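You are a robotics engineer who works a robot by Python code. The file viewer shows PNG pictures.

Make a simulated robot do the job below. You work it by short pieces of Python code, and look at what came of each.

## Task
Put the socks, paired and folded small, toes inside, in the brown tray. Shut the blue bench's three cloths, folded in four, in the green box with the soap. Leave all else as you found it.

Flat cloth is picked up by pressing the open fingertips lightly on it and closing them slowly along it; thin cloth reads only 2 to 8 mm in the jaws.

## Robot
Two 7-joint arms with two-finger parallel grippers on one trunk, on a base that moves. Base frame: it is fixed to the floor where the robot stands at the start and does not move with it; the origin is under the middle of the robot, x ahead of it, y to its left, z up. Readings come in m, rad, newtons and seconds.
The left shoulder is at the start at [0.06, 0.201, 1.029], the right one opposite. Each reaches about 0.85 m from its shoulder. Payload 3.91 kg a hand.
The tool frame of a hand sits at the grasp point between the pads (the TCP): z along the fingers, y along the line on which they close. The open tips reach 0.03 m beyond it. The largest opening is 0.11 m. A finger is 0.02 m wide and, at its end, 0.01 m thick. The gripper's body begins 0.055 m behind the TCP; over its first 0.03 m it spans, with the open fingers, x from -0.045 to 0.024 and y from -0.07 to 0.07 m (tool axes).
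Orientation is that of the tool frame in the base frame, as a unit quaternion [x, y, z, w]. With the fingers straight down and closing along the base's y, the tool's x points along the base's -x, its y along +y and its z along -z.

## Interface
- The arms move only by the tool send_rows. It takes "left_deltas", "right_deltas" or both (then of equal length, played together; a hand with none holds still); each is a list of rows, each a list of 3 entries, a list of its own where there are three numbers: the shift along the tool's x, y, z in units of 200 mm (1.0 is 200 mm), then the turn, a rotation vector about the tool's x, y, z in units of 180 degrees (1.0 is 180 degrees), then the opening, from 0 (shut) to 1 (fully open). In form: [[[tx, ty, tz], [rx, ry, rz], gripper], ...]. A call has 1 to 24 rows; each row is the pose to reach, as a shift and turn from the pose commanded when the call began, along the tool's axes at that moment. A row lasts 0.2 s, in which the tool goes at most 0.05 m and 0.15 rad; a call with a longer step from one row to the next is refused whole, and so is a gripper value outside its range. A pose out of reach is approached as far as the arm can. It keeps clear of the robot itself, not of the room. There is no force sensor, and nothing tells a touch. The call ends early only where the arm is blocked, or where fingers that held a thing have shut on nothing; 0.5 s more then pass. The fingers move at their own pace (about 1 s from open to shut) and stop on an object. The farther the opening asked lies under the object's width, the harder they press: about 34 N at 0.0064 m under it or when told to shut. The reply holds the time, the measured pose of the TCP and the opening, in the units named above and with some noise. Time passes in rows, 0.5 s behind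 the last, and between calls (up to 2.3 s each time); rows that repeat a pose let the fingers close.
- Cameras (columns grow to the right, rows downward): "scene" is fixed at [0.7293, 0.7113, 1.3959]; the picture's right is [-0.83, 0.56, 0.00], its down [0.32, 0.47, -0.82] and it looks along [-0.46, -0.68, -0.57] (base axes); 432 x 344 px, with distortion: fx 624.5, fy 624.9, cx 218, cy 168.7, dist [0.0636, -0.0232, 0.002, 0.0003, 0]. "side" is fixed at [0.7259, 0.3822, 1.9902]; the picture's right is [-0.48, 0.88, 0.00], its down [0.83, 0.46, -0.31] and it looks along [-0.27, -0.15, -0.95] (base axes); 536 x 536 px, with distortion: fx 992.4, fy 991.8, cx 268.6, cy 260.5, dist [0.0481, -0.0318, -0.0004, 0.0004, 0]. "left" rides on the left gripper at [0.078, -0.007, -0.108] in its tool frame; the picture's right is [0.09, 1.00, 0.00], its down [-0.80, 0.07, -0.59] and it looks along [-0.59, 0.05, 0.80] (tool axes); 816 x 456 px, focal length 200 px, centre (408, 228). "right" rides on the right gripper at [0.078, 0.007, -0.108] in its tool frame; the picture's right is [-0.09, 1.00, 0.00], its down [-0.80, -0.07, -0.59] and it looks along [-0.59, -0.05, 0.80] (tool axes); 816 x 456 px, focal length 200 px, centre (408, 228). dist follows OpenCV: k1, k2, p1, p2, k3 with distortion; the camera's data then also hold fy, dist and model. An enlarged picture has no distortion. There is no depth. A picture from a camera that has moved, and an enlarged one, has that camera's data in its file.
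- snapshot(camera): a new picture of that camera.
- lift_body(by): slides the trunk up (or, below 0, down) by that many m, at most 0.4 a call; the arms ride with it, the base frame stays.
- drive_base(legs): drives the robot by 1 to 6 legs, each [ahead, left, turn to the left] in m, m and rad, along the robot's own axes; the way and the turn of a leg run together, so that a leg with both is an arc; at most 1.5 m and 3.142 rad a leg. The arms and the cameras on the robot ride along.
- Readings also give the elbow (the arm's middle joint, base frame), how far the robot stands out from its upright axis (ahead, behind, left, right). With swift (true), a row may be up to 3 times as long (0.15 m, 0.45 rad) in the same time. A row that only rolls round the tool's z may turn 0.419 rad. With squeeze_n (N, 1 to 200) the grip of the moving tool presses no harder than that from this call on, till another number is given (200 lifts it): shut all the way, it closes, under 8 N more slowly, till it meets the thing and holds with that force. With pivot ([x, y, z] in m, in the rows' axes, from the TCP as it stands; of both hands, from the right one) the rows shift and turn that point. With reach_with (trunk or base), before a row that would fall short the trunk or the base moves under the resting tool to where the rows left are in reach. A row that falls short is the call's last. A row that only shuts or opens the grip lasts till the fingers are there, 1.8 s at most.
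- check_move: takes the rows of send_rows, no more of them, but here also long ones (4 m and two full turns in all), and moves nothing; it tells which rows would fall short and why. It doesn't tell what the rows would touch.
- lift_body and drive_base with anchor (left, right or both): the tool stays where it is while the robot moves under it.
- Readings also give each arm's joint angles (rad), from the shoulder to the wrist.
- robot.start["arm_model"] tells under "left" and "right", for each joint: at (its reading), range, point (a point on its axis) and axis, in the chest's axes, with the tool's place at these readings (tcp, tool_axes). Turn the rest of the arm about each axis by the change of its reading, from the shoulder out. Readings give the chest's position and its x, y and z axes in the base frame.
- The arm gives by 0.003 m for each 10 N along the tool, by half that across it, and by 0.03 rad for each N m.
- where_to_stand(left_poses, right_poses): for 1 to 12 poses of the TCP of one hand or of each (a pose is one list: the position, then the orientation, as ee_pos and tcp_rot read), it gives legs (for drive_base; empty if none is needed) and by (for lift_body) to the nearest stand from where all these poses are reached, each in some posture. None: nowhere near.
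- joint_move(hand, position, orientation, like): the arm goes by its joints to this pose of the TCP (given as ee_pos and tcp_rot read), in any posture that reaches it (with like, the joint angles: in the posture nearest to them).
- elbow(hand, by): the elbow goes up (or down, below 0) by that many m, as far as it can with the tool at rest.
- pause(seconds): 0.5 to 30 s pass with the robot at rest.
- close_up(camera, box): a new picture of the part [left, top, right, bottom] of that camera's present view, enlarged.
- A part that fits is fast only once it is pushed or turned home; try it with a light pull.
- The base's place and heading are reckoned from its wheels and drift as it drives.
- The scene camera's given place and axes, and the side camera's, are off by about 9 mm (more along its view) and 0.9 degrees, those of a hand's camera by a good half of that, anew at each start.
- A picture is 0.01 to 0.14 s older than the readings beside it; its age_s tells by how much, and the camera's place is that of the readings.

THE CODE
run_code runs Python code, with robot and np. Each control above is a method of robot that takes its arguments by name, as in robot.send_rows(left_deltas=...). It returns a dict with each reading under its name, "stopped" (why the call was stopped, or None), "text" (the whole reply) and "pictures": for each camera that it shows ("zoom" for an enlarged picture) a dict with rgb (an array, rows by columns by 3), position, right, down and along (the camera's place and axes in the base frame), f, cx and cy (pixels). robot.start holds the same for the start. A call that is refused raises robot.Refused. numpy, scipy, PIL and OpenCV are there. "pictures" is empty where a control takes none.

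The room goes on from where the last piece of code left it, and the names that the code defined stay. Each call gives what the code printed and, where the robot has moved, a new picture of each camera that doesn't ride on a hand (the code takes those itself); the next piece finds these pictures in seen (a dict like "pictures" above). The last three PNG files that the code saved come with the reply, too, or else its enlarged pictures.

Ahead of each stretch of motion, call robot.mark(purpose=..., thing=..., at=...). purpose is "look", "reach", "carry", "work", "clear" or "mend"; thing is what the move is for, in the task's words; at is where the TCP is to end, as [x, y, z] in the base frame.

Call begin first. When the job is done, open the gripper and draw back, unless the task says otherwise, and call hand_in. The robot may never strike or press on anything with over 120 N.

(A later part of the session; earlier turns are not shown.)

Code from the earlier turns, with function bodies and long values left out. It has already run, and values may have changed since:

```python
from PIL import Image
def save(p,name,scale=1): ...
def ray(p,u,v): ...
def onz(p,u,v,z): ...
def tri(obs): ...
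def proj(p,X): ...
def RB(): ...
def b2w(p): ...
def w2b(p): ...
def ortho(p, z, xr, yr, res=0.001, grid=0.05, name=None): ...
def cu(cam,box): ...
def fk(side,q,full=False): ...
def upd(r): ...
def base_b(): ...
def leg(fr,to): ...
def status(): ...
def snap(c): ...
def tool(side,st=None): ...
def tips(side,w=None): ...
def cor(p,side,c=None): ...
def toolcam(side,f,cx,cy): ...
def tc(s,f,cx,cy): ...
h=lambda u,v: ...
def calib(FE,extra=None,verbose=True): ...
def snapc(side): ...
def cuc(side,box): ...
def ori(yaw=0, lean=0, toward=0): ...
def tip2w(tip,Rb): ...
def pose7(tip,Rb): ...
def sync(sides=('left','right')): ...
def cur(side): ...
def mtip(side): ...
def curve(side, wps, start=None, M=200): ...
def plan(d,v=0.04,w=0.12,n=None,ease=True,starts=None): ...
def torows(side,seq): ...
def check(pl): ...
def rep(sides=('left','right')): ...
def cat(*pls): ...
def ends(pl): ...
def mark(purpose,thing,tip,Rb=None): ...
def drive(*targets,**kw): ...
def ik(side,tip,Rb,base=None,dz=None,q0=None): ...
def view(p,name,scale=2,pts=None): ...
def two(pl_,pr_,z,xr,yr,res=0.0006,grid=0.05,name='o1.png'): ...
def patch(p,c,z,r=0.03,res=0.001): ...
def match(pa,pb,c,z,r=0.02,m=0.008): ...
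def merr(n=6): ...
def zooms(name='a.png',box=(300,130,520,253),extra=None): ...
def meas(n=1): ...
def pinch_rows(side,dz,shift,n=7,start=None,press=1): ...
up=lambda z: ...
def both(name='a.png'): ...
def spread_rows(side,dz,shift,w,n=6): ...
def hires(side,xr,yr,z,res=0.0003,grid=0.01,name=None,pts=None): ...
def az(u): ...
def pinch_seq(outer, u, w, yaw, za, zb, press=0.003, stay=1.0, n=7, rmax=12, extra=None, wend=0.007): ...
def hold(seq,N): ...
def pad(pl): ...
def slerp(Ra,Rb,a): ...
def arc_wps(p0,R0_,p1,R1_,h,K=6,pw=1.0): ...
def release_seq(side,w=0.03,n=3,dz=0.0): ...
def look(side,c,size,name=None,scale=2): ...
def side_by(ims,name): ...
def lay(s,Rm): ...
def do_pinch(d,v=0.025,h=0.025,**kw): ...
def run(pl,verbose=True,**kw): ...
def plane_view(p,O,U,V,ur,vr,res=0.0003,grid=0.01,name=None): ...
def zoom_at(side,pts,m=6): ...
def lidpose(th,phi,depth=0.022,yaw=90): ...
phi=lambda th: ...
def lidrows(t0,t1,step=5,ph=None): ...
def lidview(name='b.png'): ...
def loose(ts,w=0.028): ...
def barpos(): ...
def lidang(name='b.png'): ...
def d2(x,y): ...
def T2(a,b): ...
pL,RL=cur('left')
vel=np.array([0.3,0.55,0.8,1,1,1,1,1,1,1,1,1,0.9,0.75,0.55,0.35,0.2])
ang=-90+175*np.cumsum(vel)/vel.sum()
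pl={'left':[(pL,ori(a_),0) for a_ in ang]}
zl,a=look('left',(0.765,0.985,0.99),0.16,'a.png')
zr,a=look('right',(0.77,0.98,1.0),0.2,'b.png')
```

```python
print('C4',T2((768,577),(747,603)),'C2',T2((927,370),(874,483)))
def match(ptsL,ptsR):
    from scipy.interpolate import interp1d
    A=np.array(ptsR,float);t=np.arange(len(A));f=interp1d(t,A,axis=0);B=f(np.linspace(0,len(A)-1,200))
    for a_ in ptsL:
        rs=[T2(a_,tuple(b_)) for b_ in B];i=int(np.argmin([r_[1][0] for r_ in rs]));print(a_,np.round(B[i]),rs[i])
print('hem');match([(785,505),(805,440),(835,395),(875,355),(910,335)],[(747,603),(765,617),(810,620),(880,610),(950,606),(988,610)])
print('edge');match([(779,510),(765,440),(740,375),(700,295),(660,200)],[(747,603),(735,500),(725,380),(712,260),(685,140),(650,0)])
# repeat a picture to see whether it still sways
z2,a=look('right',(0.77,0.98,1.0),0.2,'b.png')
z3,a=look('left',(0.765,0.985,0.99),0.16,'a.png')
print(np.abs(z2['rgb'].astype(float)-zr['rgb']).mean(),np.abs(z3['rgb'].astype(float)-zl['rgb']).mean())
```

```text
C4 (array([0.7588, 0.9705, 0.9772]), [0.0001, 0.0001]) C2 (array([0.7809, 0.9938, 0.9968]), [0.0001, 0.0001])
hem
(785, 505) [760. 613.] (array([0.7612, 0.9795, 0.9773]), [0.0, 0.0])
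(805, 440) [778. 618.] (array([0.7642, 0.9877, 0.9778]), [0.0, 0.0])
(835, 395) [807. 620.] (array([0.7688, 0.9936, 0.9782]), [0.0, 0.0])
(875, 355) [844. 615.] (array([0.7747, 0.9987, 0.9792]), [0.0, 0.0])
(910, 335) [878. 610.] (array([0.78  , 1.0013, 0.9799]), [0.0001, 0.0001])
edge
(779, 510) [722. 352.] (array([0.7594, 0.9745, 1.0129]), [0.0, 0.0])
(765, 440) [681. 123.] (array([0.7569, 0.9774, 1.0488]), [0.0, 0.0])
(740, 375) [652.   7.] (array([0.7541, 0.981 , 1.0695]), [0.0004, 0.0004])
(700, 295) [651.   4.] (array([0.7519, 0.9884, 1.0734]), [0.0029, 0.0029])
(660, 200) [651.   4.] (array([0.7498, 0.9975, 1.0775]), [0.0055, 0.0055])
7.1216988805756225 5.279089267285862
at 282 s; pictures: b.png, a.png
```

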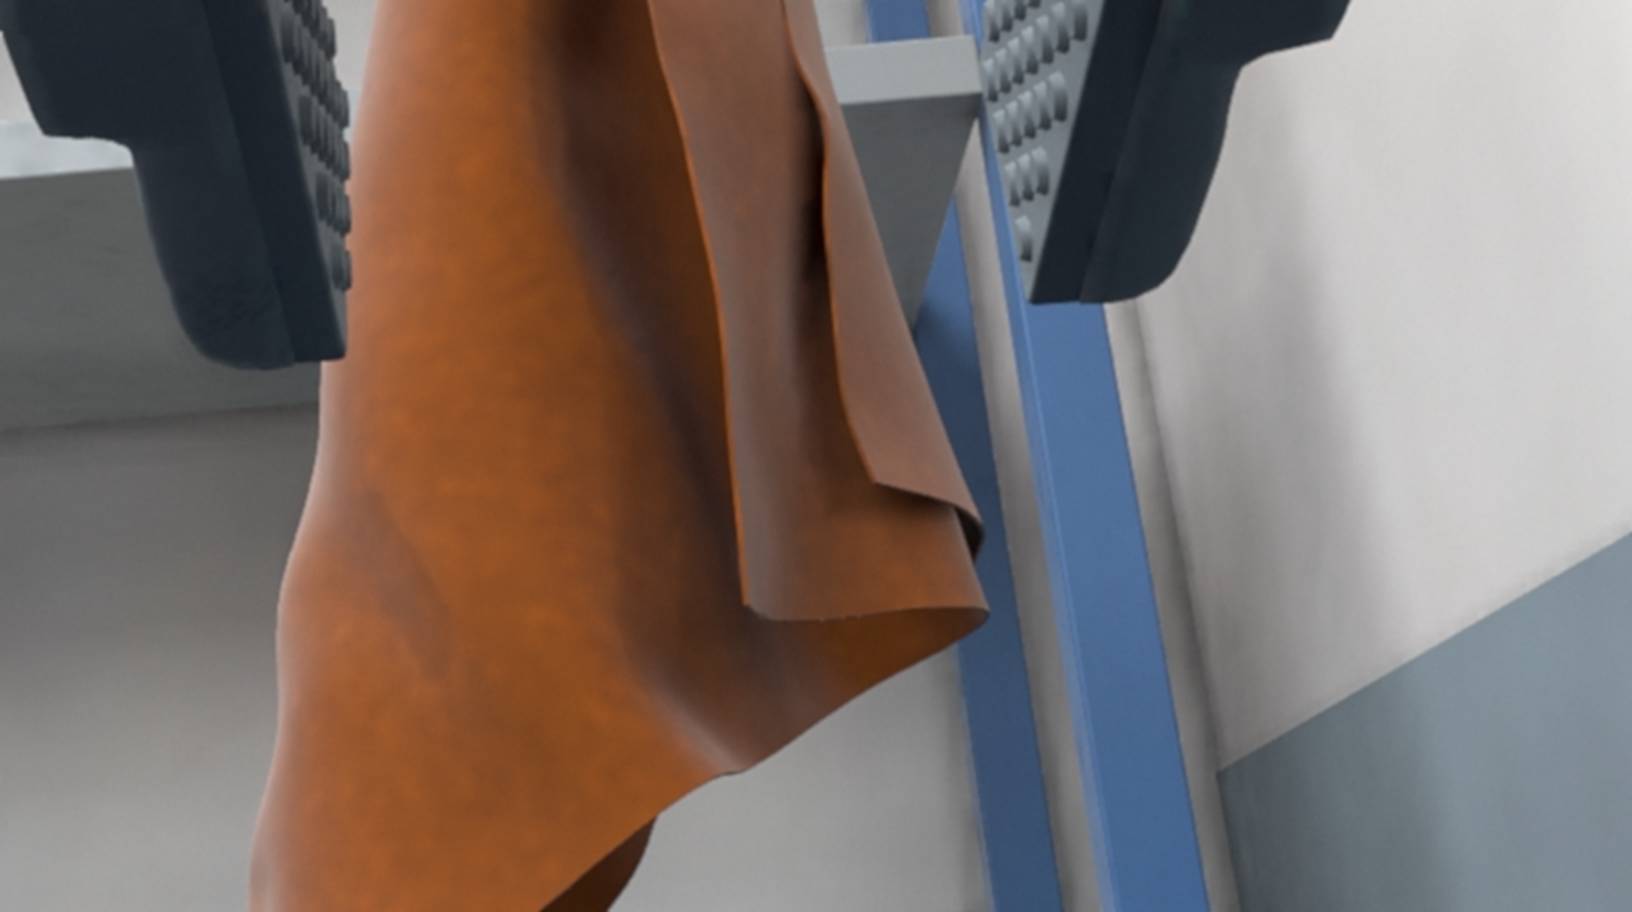

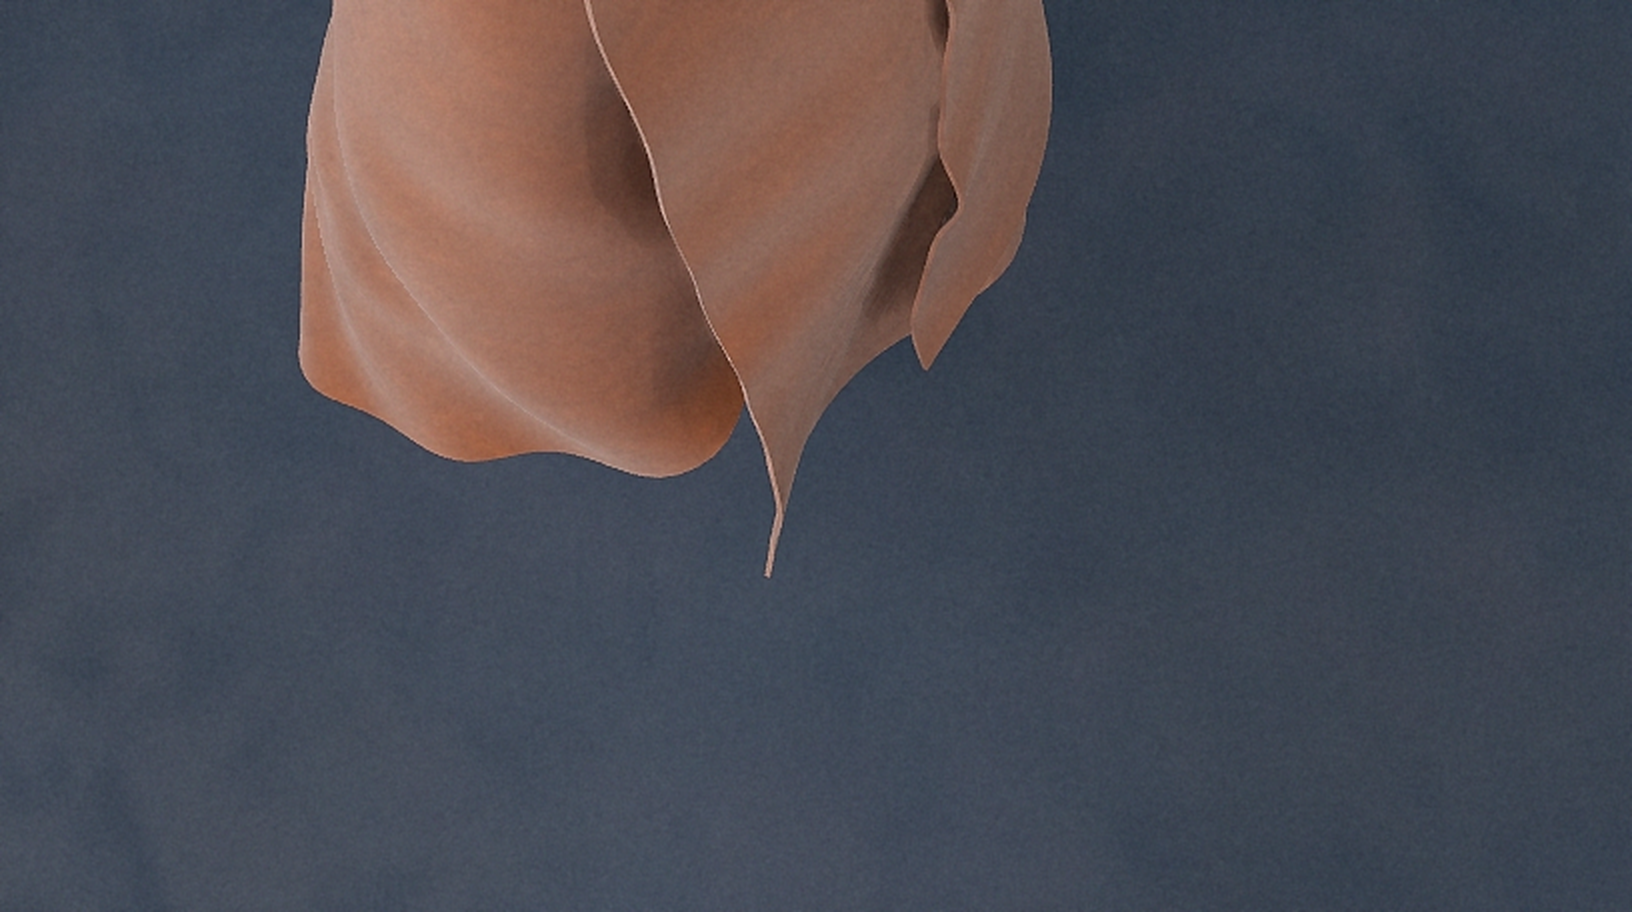

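```python
AZ=75;Rg=ori(AZ,86,AZ);dz_=Rg[:,2]
C4=np.array([0.7588,0.9705,0.9772]);Tg=C4+0.02*dz_+up(0.0135)
mark('reach','orange cloth',Tg,Rg)
pl=plan({'right':[(Tg-0.11*dz_+np.array([0.004,0,-0.005]),slerp(cur('right')[1],Rg,0.7),0.026),(Tg-0.04*dz_,Rg,0.02)]},v=0.03)
r=run(pl);status()
zl,a=look('left',(0.765,0.975,0.99),0.16,'a.png')
zr,a=look('right',(0.76,0.972,0.99),0.14,'b.png')
```

```text
t283.9 right tip [0.7534 0.9519 0.9922] err mm [-0.2  0.7  0.2] rot 0.0054 w 0.0206 chest z 1.1326
t 283.9 stopped None base [ 0.2716  0.8589 -0.0098] chest z 1.1326
  left [0.7453 1.0101 1.2643] w 0.0022 q [-0.588, 0.401, -0.325, 1.22, -0.213, 1.632, 1.766] elb [0.443  1.0977 1.45  ]
  right [0.7456 0.923  0.9942] w 0.0206 q [0.763, 1.59, 1.1, 1.868, 0.094, 0.14, -1.993] elb [0.5729 0.4397 1.046 ]
at 285 s; pictures: scene, side, a.png, b.png
```

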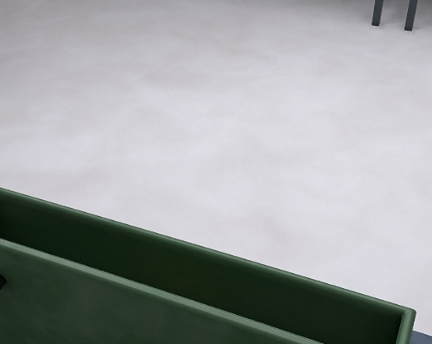

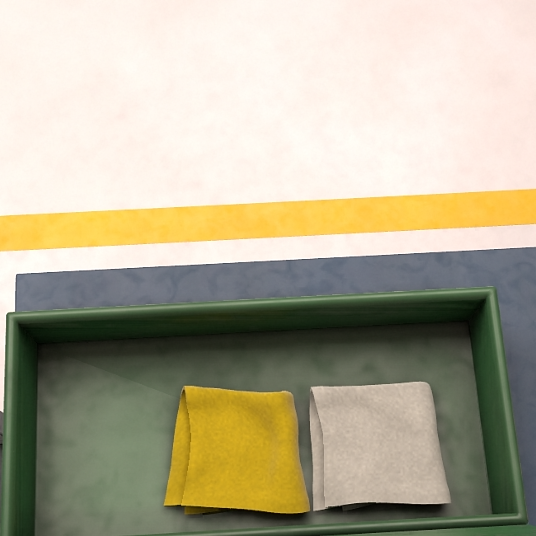

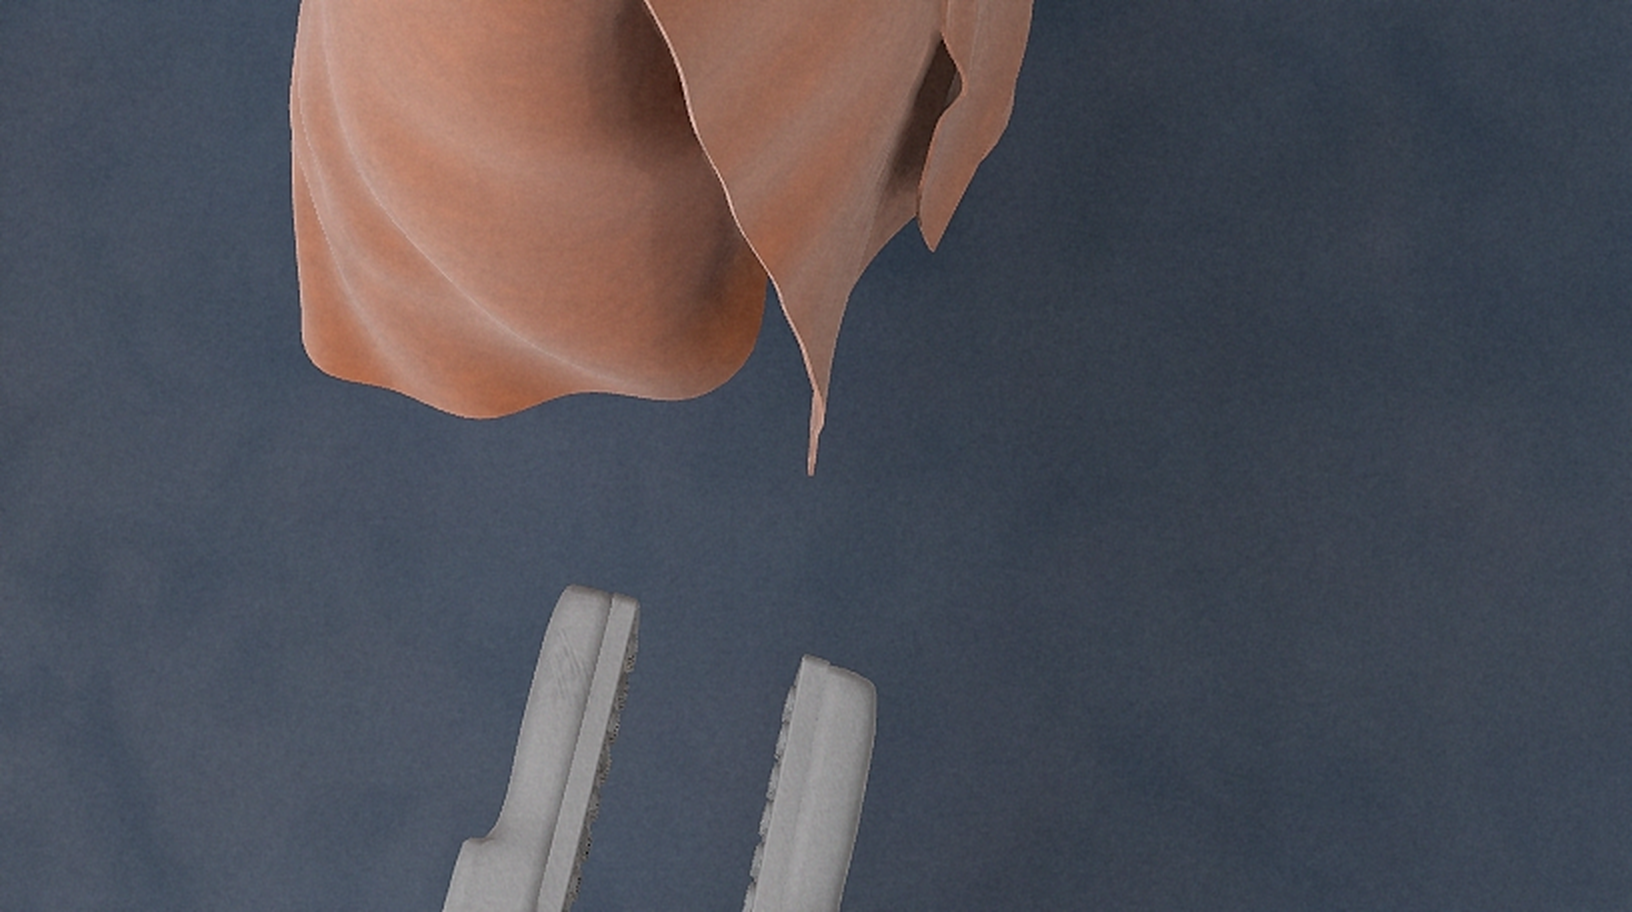

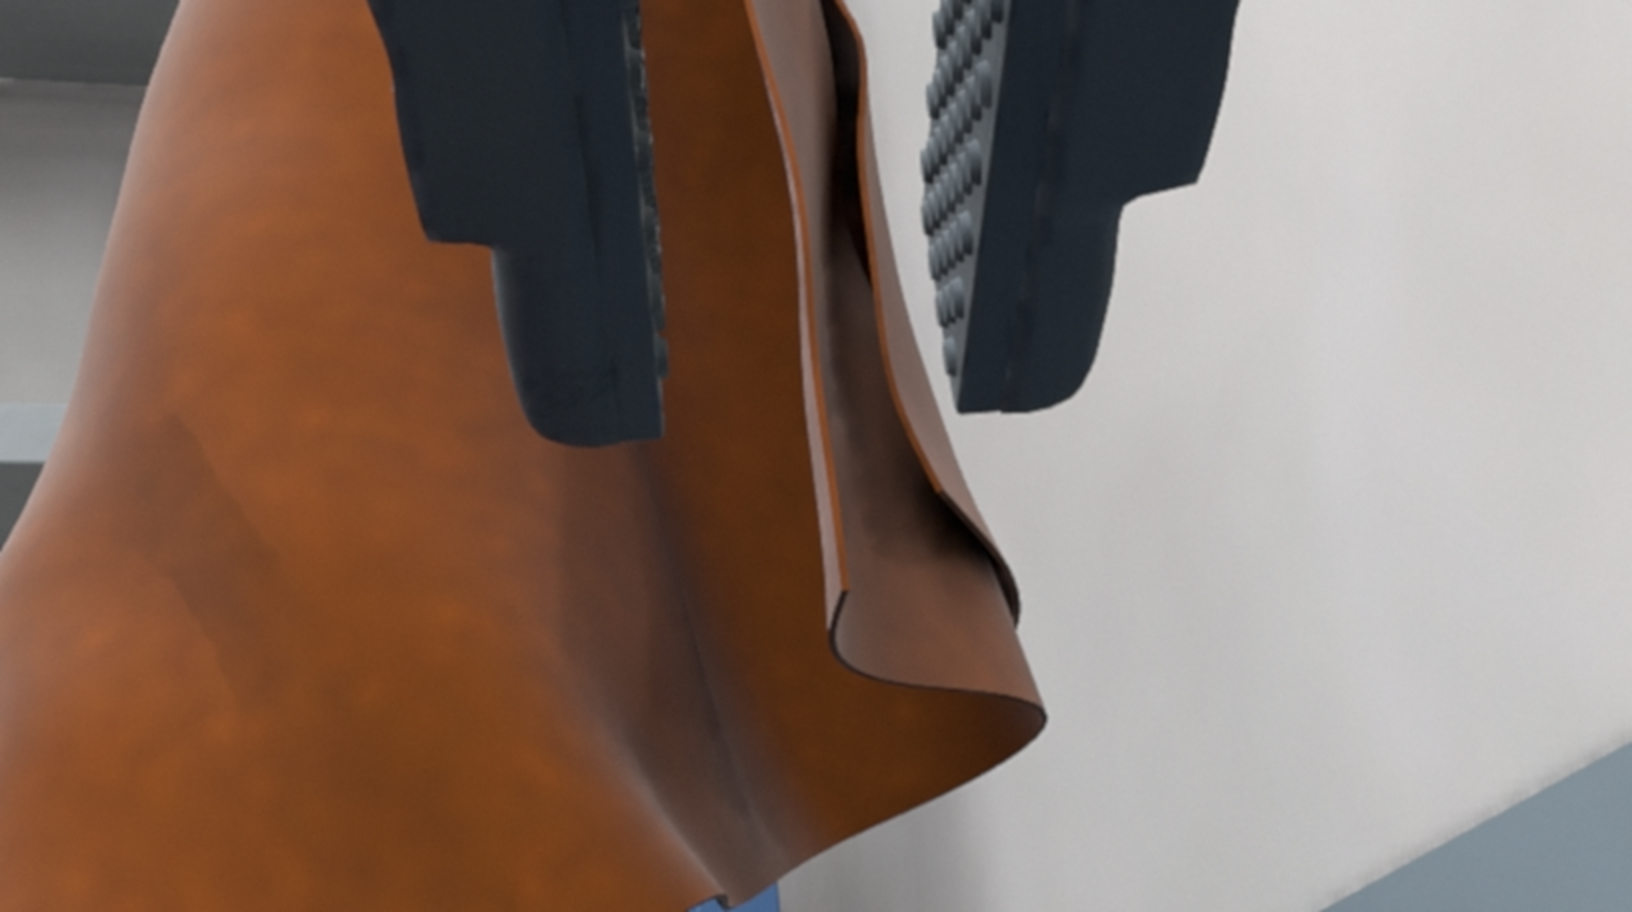

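```python
print('before',T2((811,476),(845,592)))
zl,a=look('left',(0.765,0.975,0.99),0.16)
zr,a2=look('right',(0.76,0.972,0.99),0.14)
M=Image.new('RGB',(1632,456));M.paste(a.resize((816,456)),(0,0));M.paste(a2.resize((816,456)),(816,0));M.save('c.png')
C4=np.array([0.760,0.9725,0.9772]);Tg=C4+0.02*dz_+up(0.0135)
a=plan({'right':[(Tg,Rg,0.02)]},v=0.015)
pl=cat(a,{'right':[(Tg,Rg,0.02),(Tg,Rg,0.01),(Tg,Rg,0),(Tg,Rg,0)]})
r=run(pl);status()
zl,a=look('left',(0.765,0.975,0.99),0.16,'a.png')
zr,a=look('right',(0.762,0.985,0.99),0.14,'b.png')
```

```text
before (array([0.7646, 0.9735, 0.9781]), [0.002, 0.002])
 t287.0 right tip [0.7656 0.9926 0.9895] err mm [0.5 0.8 0.2] rot 0.0031 w 0.0016 chest z 1.1326
t 287.0 stopped None base [ 0.2716  0.859  -0.0098] chest z 1.1326
  left [0.7452 1.0103 1.2643] w 0.0022 q [-0.588, 0.401, -0.325, 1.22, -0.213, 1.632, 1.766] elb [0.443  1.0977 1.45  ]
  right [0.7579 0.9636 0.9915] w 0.0016 q [0.648, 1.649, 1.108, 1.785, 0.086, 0.093, -1.981] elb [0.5968 0.4743 1.038 ]
at 288 s; pictures: scene, side, c.png, a.png, b.png
```

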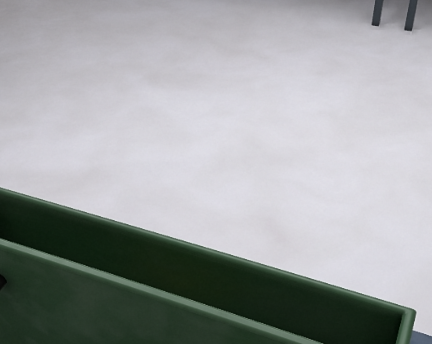

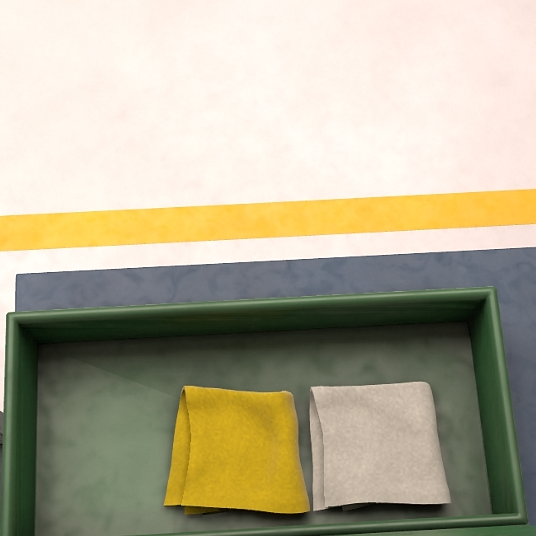

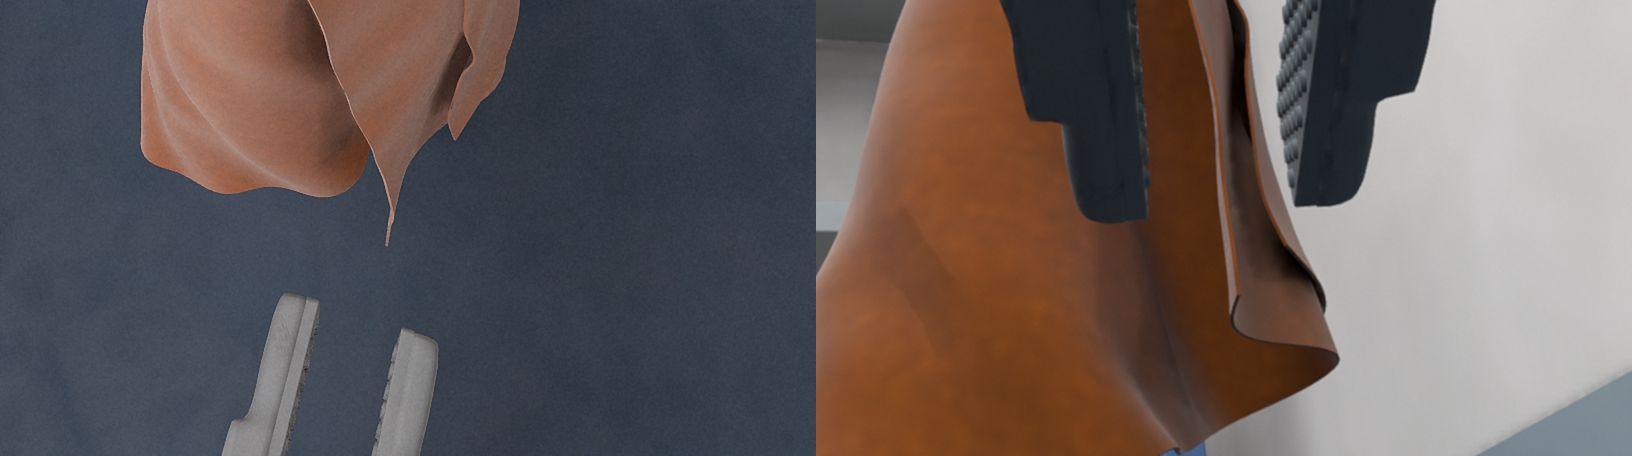

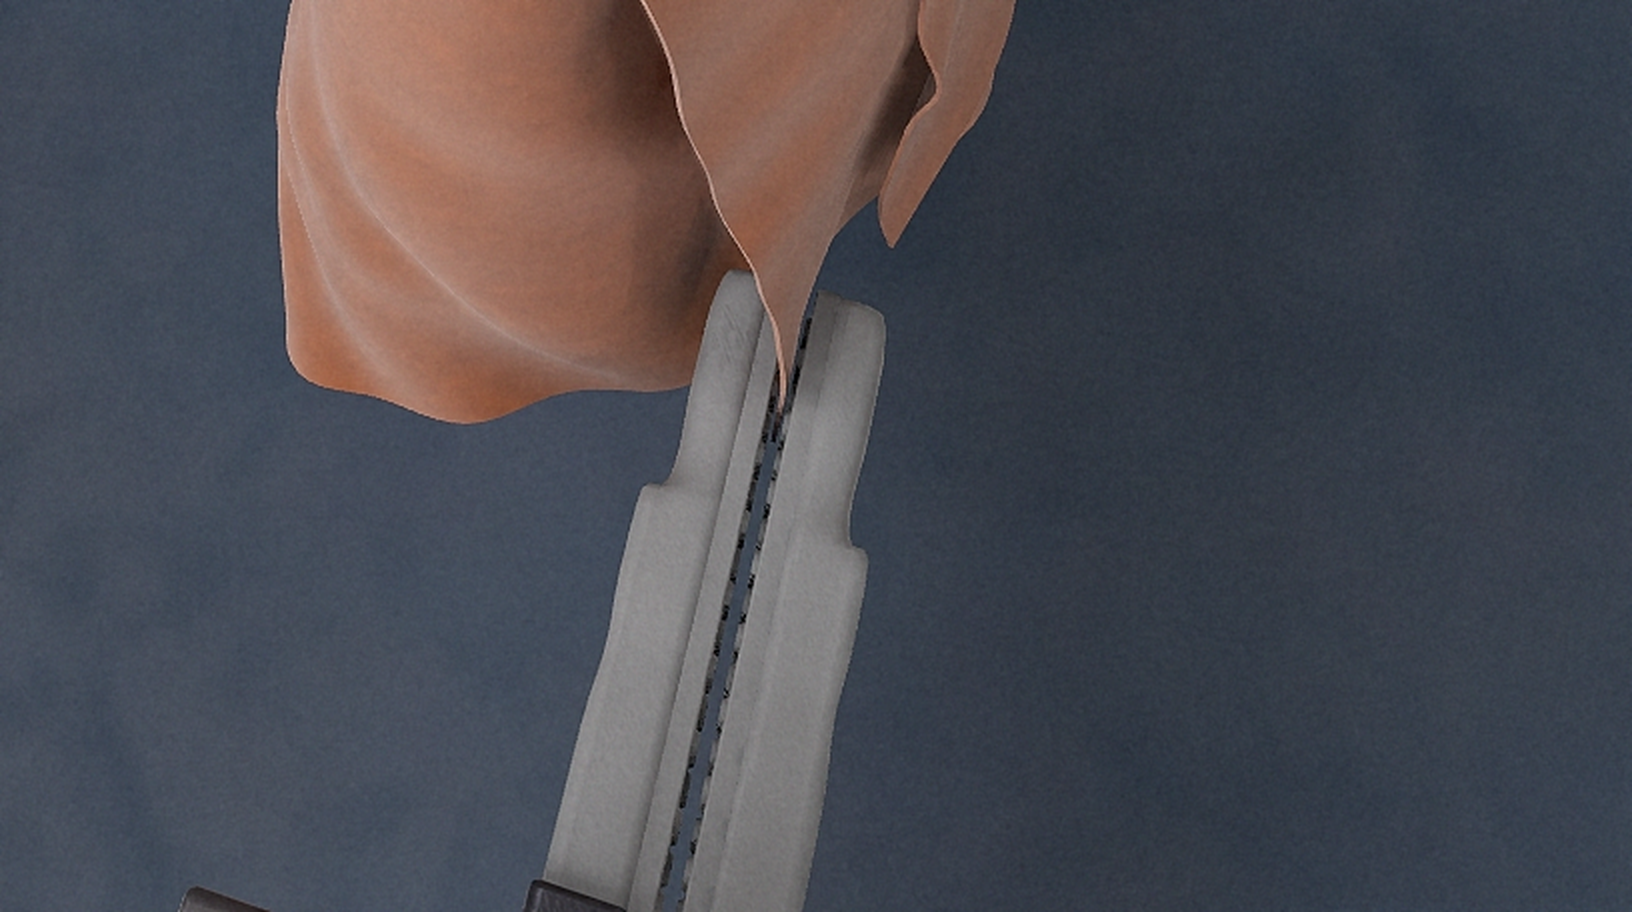

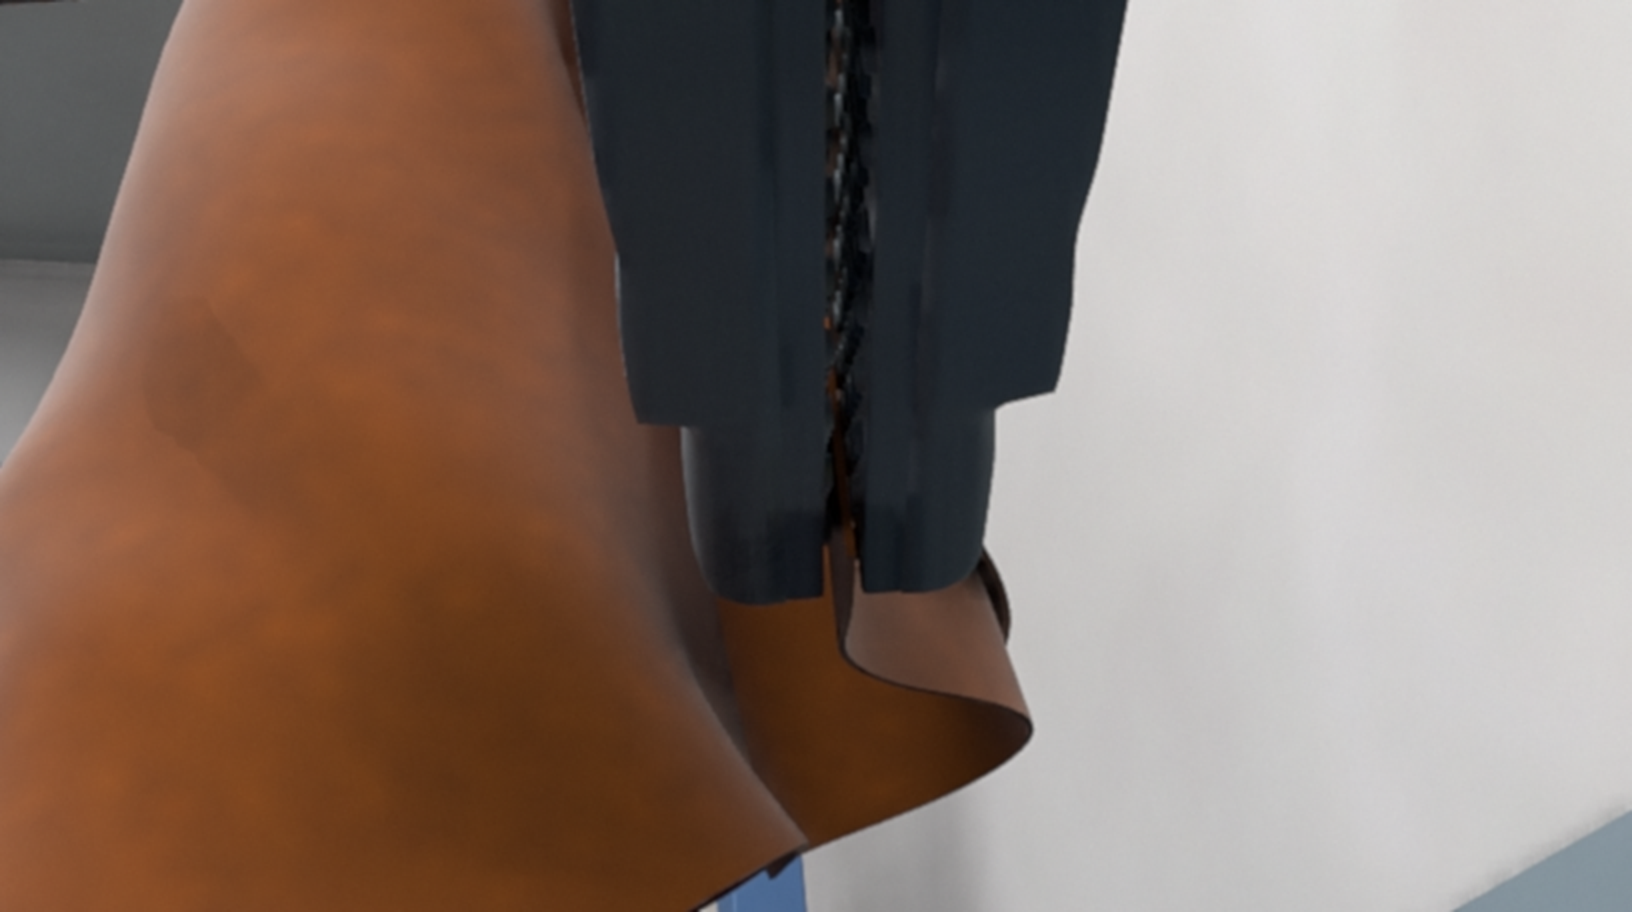

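```python
pL,RL=cur('left');pR,RR=cur('right');print(np.linalg.norm(pL-pR))
RLs=ori(122,22,-90);RRs=ori(90)
M0=(pL+pR)/2;M1=np.array([0.86,0.86,1.125]);d0=(pL-pR)/np.linalg.norm(pL-pR);d1=np.array([0,1.0,0])
WL=[];WR=[]
for t in np.linspace(0,1,6)[1:]:
    om=np.arccos(d0@d1);d=(np.sin((1-t)*om)*d0+np.sin(t*om)*d1)/np.sin(om);L=0.246-0.012*np.sin(np.pi*t)-0.008*t
    M=M0+(M1-M0)*t+up(0.025*np.sin(np.pi*t))
    WL.append((M+d*L/2,slerp(RL,RLs,t),0));WR.append((M-d*L/2,slerp(RR,RRs,t),0))
spread=plan({'left':WL,'right':WR},v=0.025,w=0.095)
check(spread)
def chain(side,poses):
    q=None
    for p,Rb in poses:
        q,e1,e2=ik(side,p,Rb,q0=q);print(side,np.round(p,3),np.round(q,2),round(e1,4),round(e2,3))
chain('left',[(w[0],w[1]) for w in WL]+[(np.array([0.75,0.98,1.02]),RLs),(np.array([0.6,0.98,0.9]),RLs),(np.array([0.77,0.98,0.82]),RLs)])
chain('right',[(w[0],w[1]) for w in WR]+[(np.array([0.75,0.742,1.02]),RRs),(np.array([0.6,0.742,0.9]),RRs),(np.array([0.77,0.742,0.82]),ori(90,40,180))])
```

```text
0.2471941627285977
check 18 rows: every row is in reach
left [0.767 1.016 1.24 ] [-0.51  0.48 -0.34  1.08 -0.11  1.68  1.82] 0.0 0.0
left [0.79  1.017 1.231] [-0.44  0.54 -0.34  1.   -0.02  1.68  1.89] 0.0 0.0
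left [0.813 1.011 1.208] [-0.37  0.6  -0.34  0.97  0.08  1.64  1.97] 0.0 0.0
left [0.836 0.999 1.171] [-0.32  0.67 -0.34  0.99  0.17  1.54  2.05] 0.0 0.0
left [0.86  0.979 1.125] [-0.28  0.75 -0.33  1.02  0.26  1.41  2.13] 0.0 0.0
left [0.75 0.98 1.02] [-0.3   0.55 -0.33  1.69  0.26  0.93  2.01] 0.0 0.0
left [0.6  0.98 0.9 ] [-0.06  0.56 -0.12  2.29  0.34  0.31  1.77] 0.0 0.0
left [0.77 0.98 0.82] [-0.01  1.   -0.15  1.62  0.31  0.54  1.8 ] 0.0 0.0
right [0.785 0.929 1.019] [ 0.52  1.12  0.92  1.77  0.17  0.28 -1.69] 0.0 0.0
right [0.804 0.872 1.051] [ 0.34  0.81  0.69  1.63  0.06  0.6  -1.4 ] 0.0 0.0
right [0.823 0.821 1.079] [ 0.15  0.71  0.51  1.42 -0.14  0.94 -1.21] 0.0 0.0
right [0.842 0.777 1.103] [-0.01  0.73  0.39  1.17 -0.33  1.27 -1.14] 0.0 0.0
right [0.86  0.741 1.125] [-0.17  0.83  0.27  0.91 -0.52  1.56 -1.17] 0.0 0.0
right [0.75  0.742 1.02 ] [-0.1   0.62  0.25  1.63 -0.54  1.09 -0.96] 0.0 0.0
right [0.6   0.742 0.9  ] [-0.24  0.63  0.05  2.24 -0.8   0.52 -0.54] 0.0 0.0
right [0.77  0.742 0.82 ] [ 0.02  1.51  0.24  0.68 -0.46  1.73 -1.25] 0.0 0.0
at 288 s; pictures: scene, side
```

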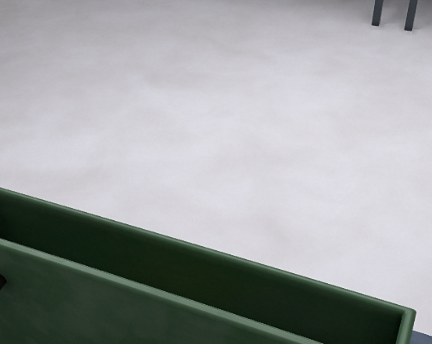

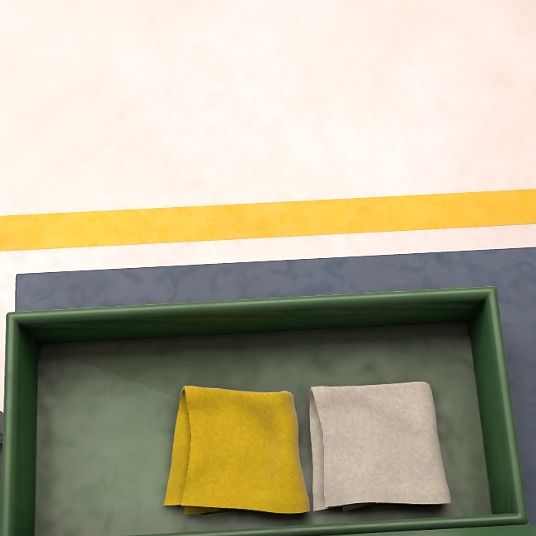

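```python
RLs=ori(145,18,-90)
WL=[(w[0],slerp(RL,RLs,t),0) for w,t in zip(WL,np.linspace(0,1,6)[1:])]
spread=plan({'left':WL,'right':WR},v=0.025,w=0.095)
mark('work','orange cloth',WR[-1][0])
r=run(spread);status()
pl_=snapc('left');pr_=snapc('right')
view(pl_,'a.png');view(pr_,'b.png')
```

```text
t292.8 left tip [0.8602 0.9792 1.1245] err mm [ 0.2  0.2 -0.5] rot 0.0017 w 0.0022 chest z 1.1328
 t292.8 right tip [0.8595 0.7419 1.1256] err mm [-0.5  0.9  0.6] rot 0.0064 w 0.0016 chest z 1.1328
t 292.8 stopped None base [ 0.2716  0.859  -0.0098] chest z 1.1328
  left [0.8601 0.9885 1.153 ] w 0.0022 q [-0.363, 0.749, -0.429, 1.025, 0.253, 1.415, 2.538] elb [0.548  1.0677 1.394 ]
  right [0.8593 0.7417 1.1556] w 0.0016 q [-0.22, 0.798, 0.164, 0.944, -0.443, 1.529, -1.19] elb [0.5654 0.6245 1.373 ]
at 293 s; pictures: scene, side, a.png, b.png
```

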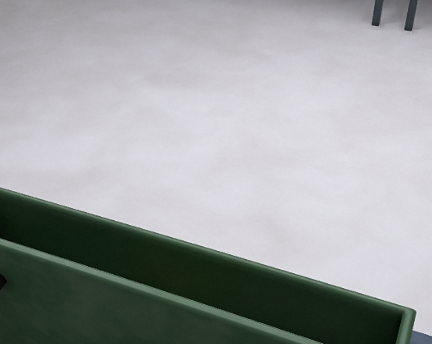

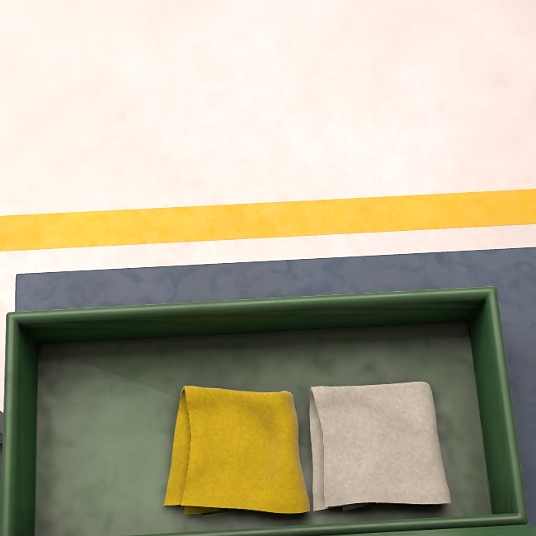

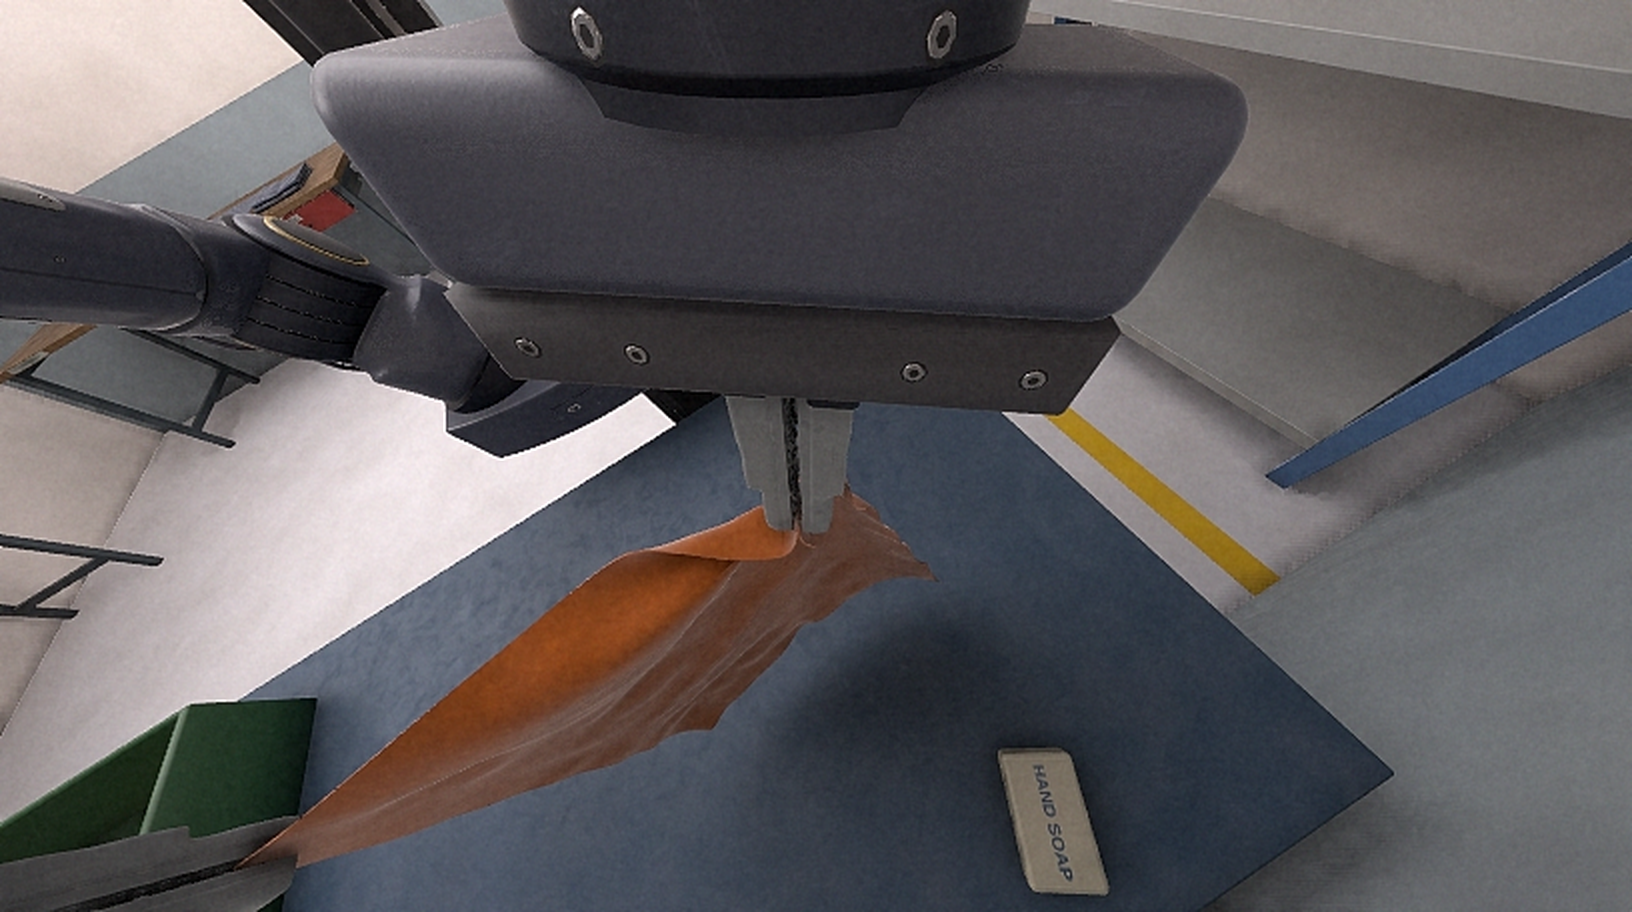

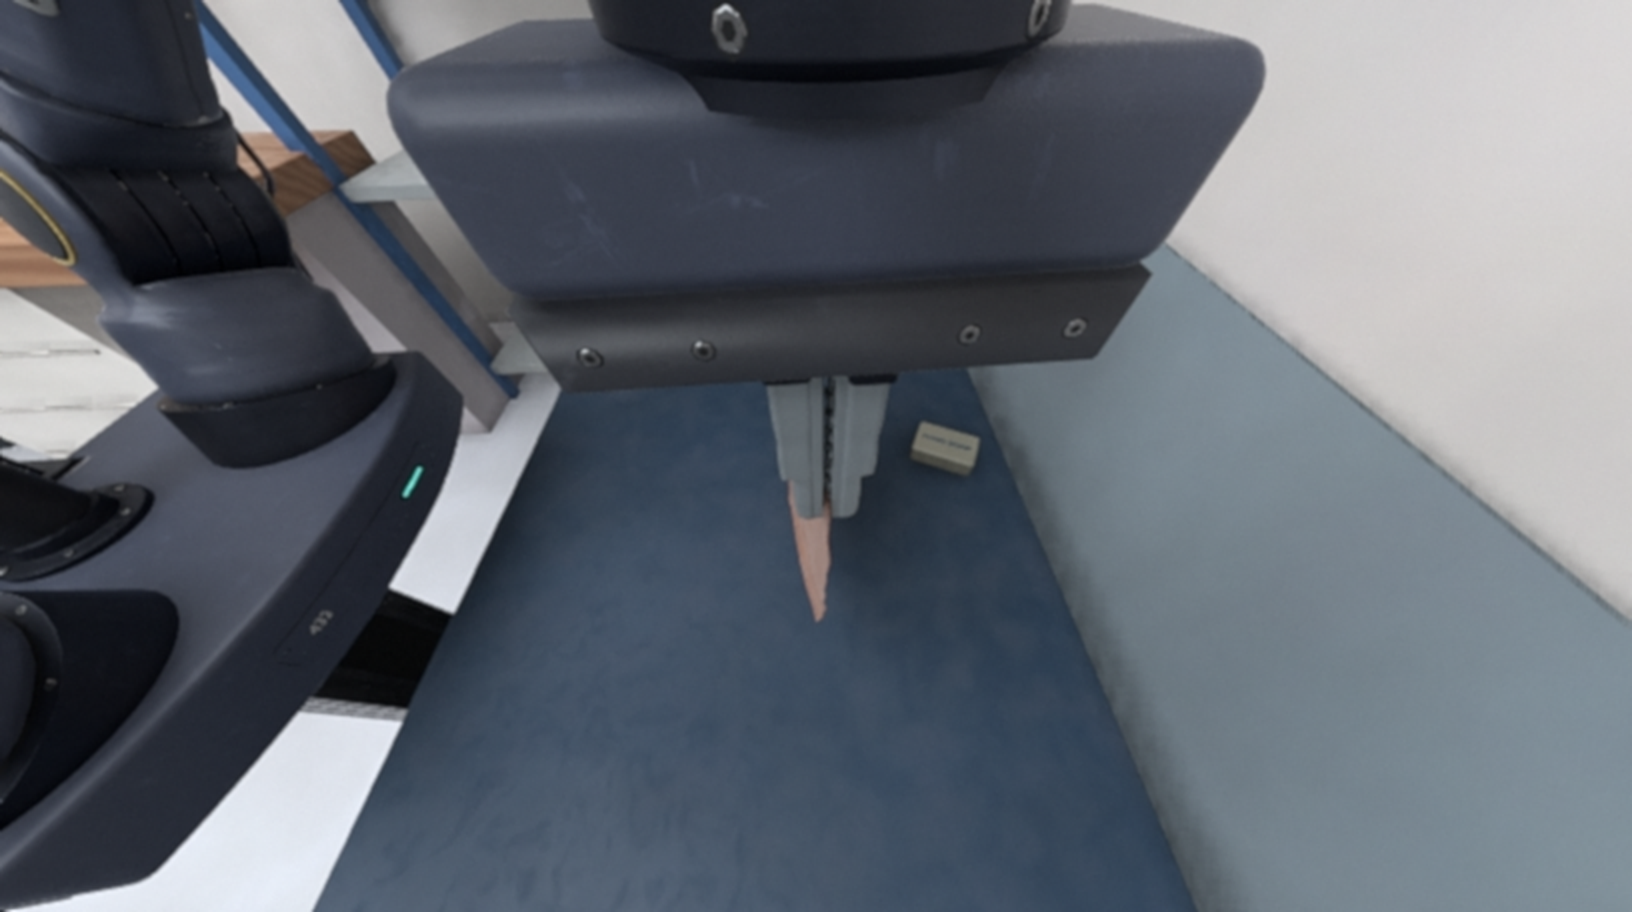

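```python
path=[(0.838,1.088),(0.765,1.022),(0.675,0.955),(0.598,0.905)]
yl=[147,152,157,160]
WL=[(np.array([x,0.9825,z]),ori(y,18,-90),0) for (x,z),y in zip(path,yl)]
WR=[(np.array([x,0.738,z]),ori(90),0) for (x,z) in path]
mark('work','orange cloth',WR[-1][0])
r=run(plan({'left':WL,'right':WR},v=0.025));status()
pl_=snapc('left');pr_=snapc('right')
view(pl_,'a.png');view(pr_,'b.png')
two(pl_,pr_,0.8015,(0.54,0.88),(0.66,1.07),0.0005,0.02,'o2.png')
```

```text
t296.5 left tip [0.5979 0.9824 0.9042] err mm [-0.1 -0.1 -0.8] rot 0.002 w 0.0022 chest z 1.1328
 t296.5 right tip [0.5977 0.739  0.9046] err mm [-0.3  1.  -0.4] rot 0.0064 w 0.0016 chest z 1.1328
t 296.5 stopped None base [ 0.2716  0.859  -0.0098] chest z 1.1328
  left [0.5979 0.9916 0.9327] w 0.0022 q [-0.319, 0.557, -0.354, 2.309, 0.463, 0.333, 2.375] elb [0.5021 1.1057 1.422 ]
  right [0.5976 0.7389 0.9346] w 0.0016 q [-0.312, 0.6, -0.026, 2.264, -0.731, 0.487, -0.6] elb [0.5107 0.6162 1.4149]
at 297 s; pictures: scene, side, a.png, b.png, o2.png
```

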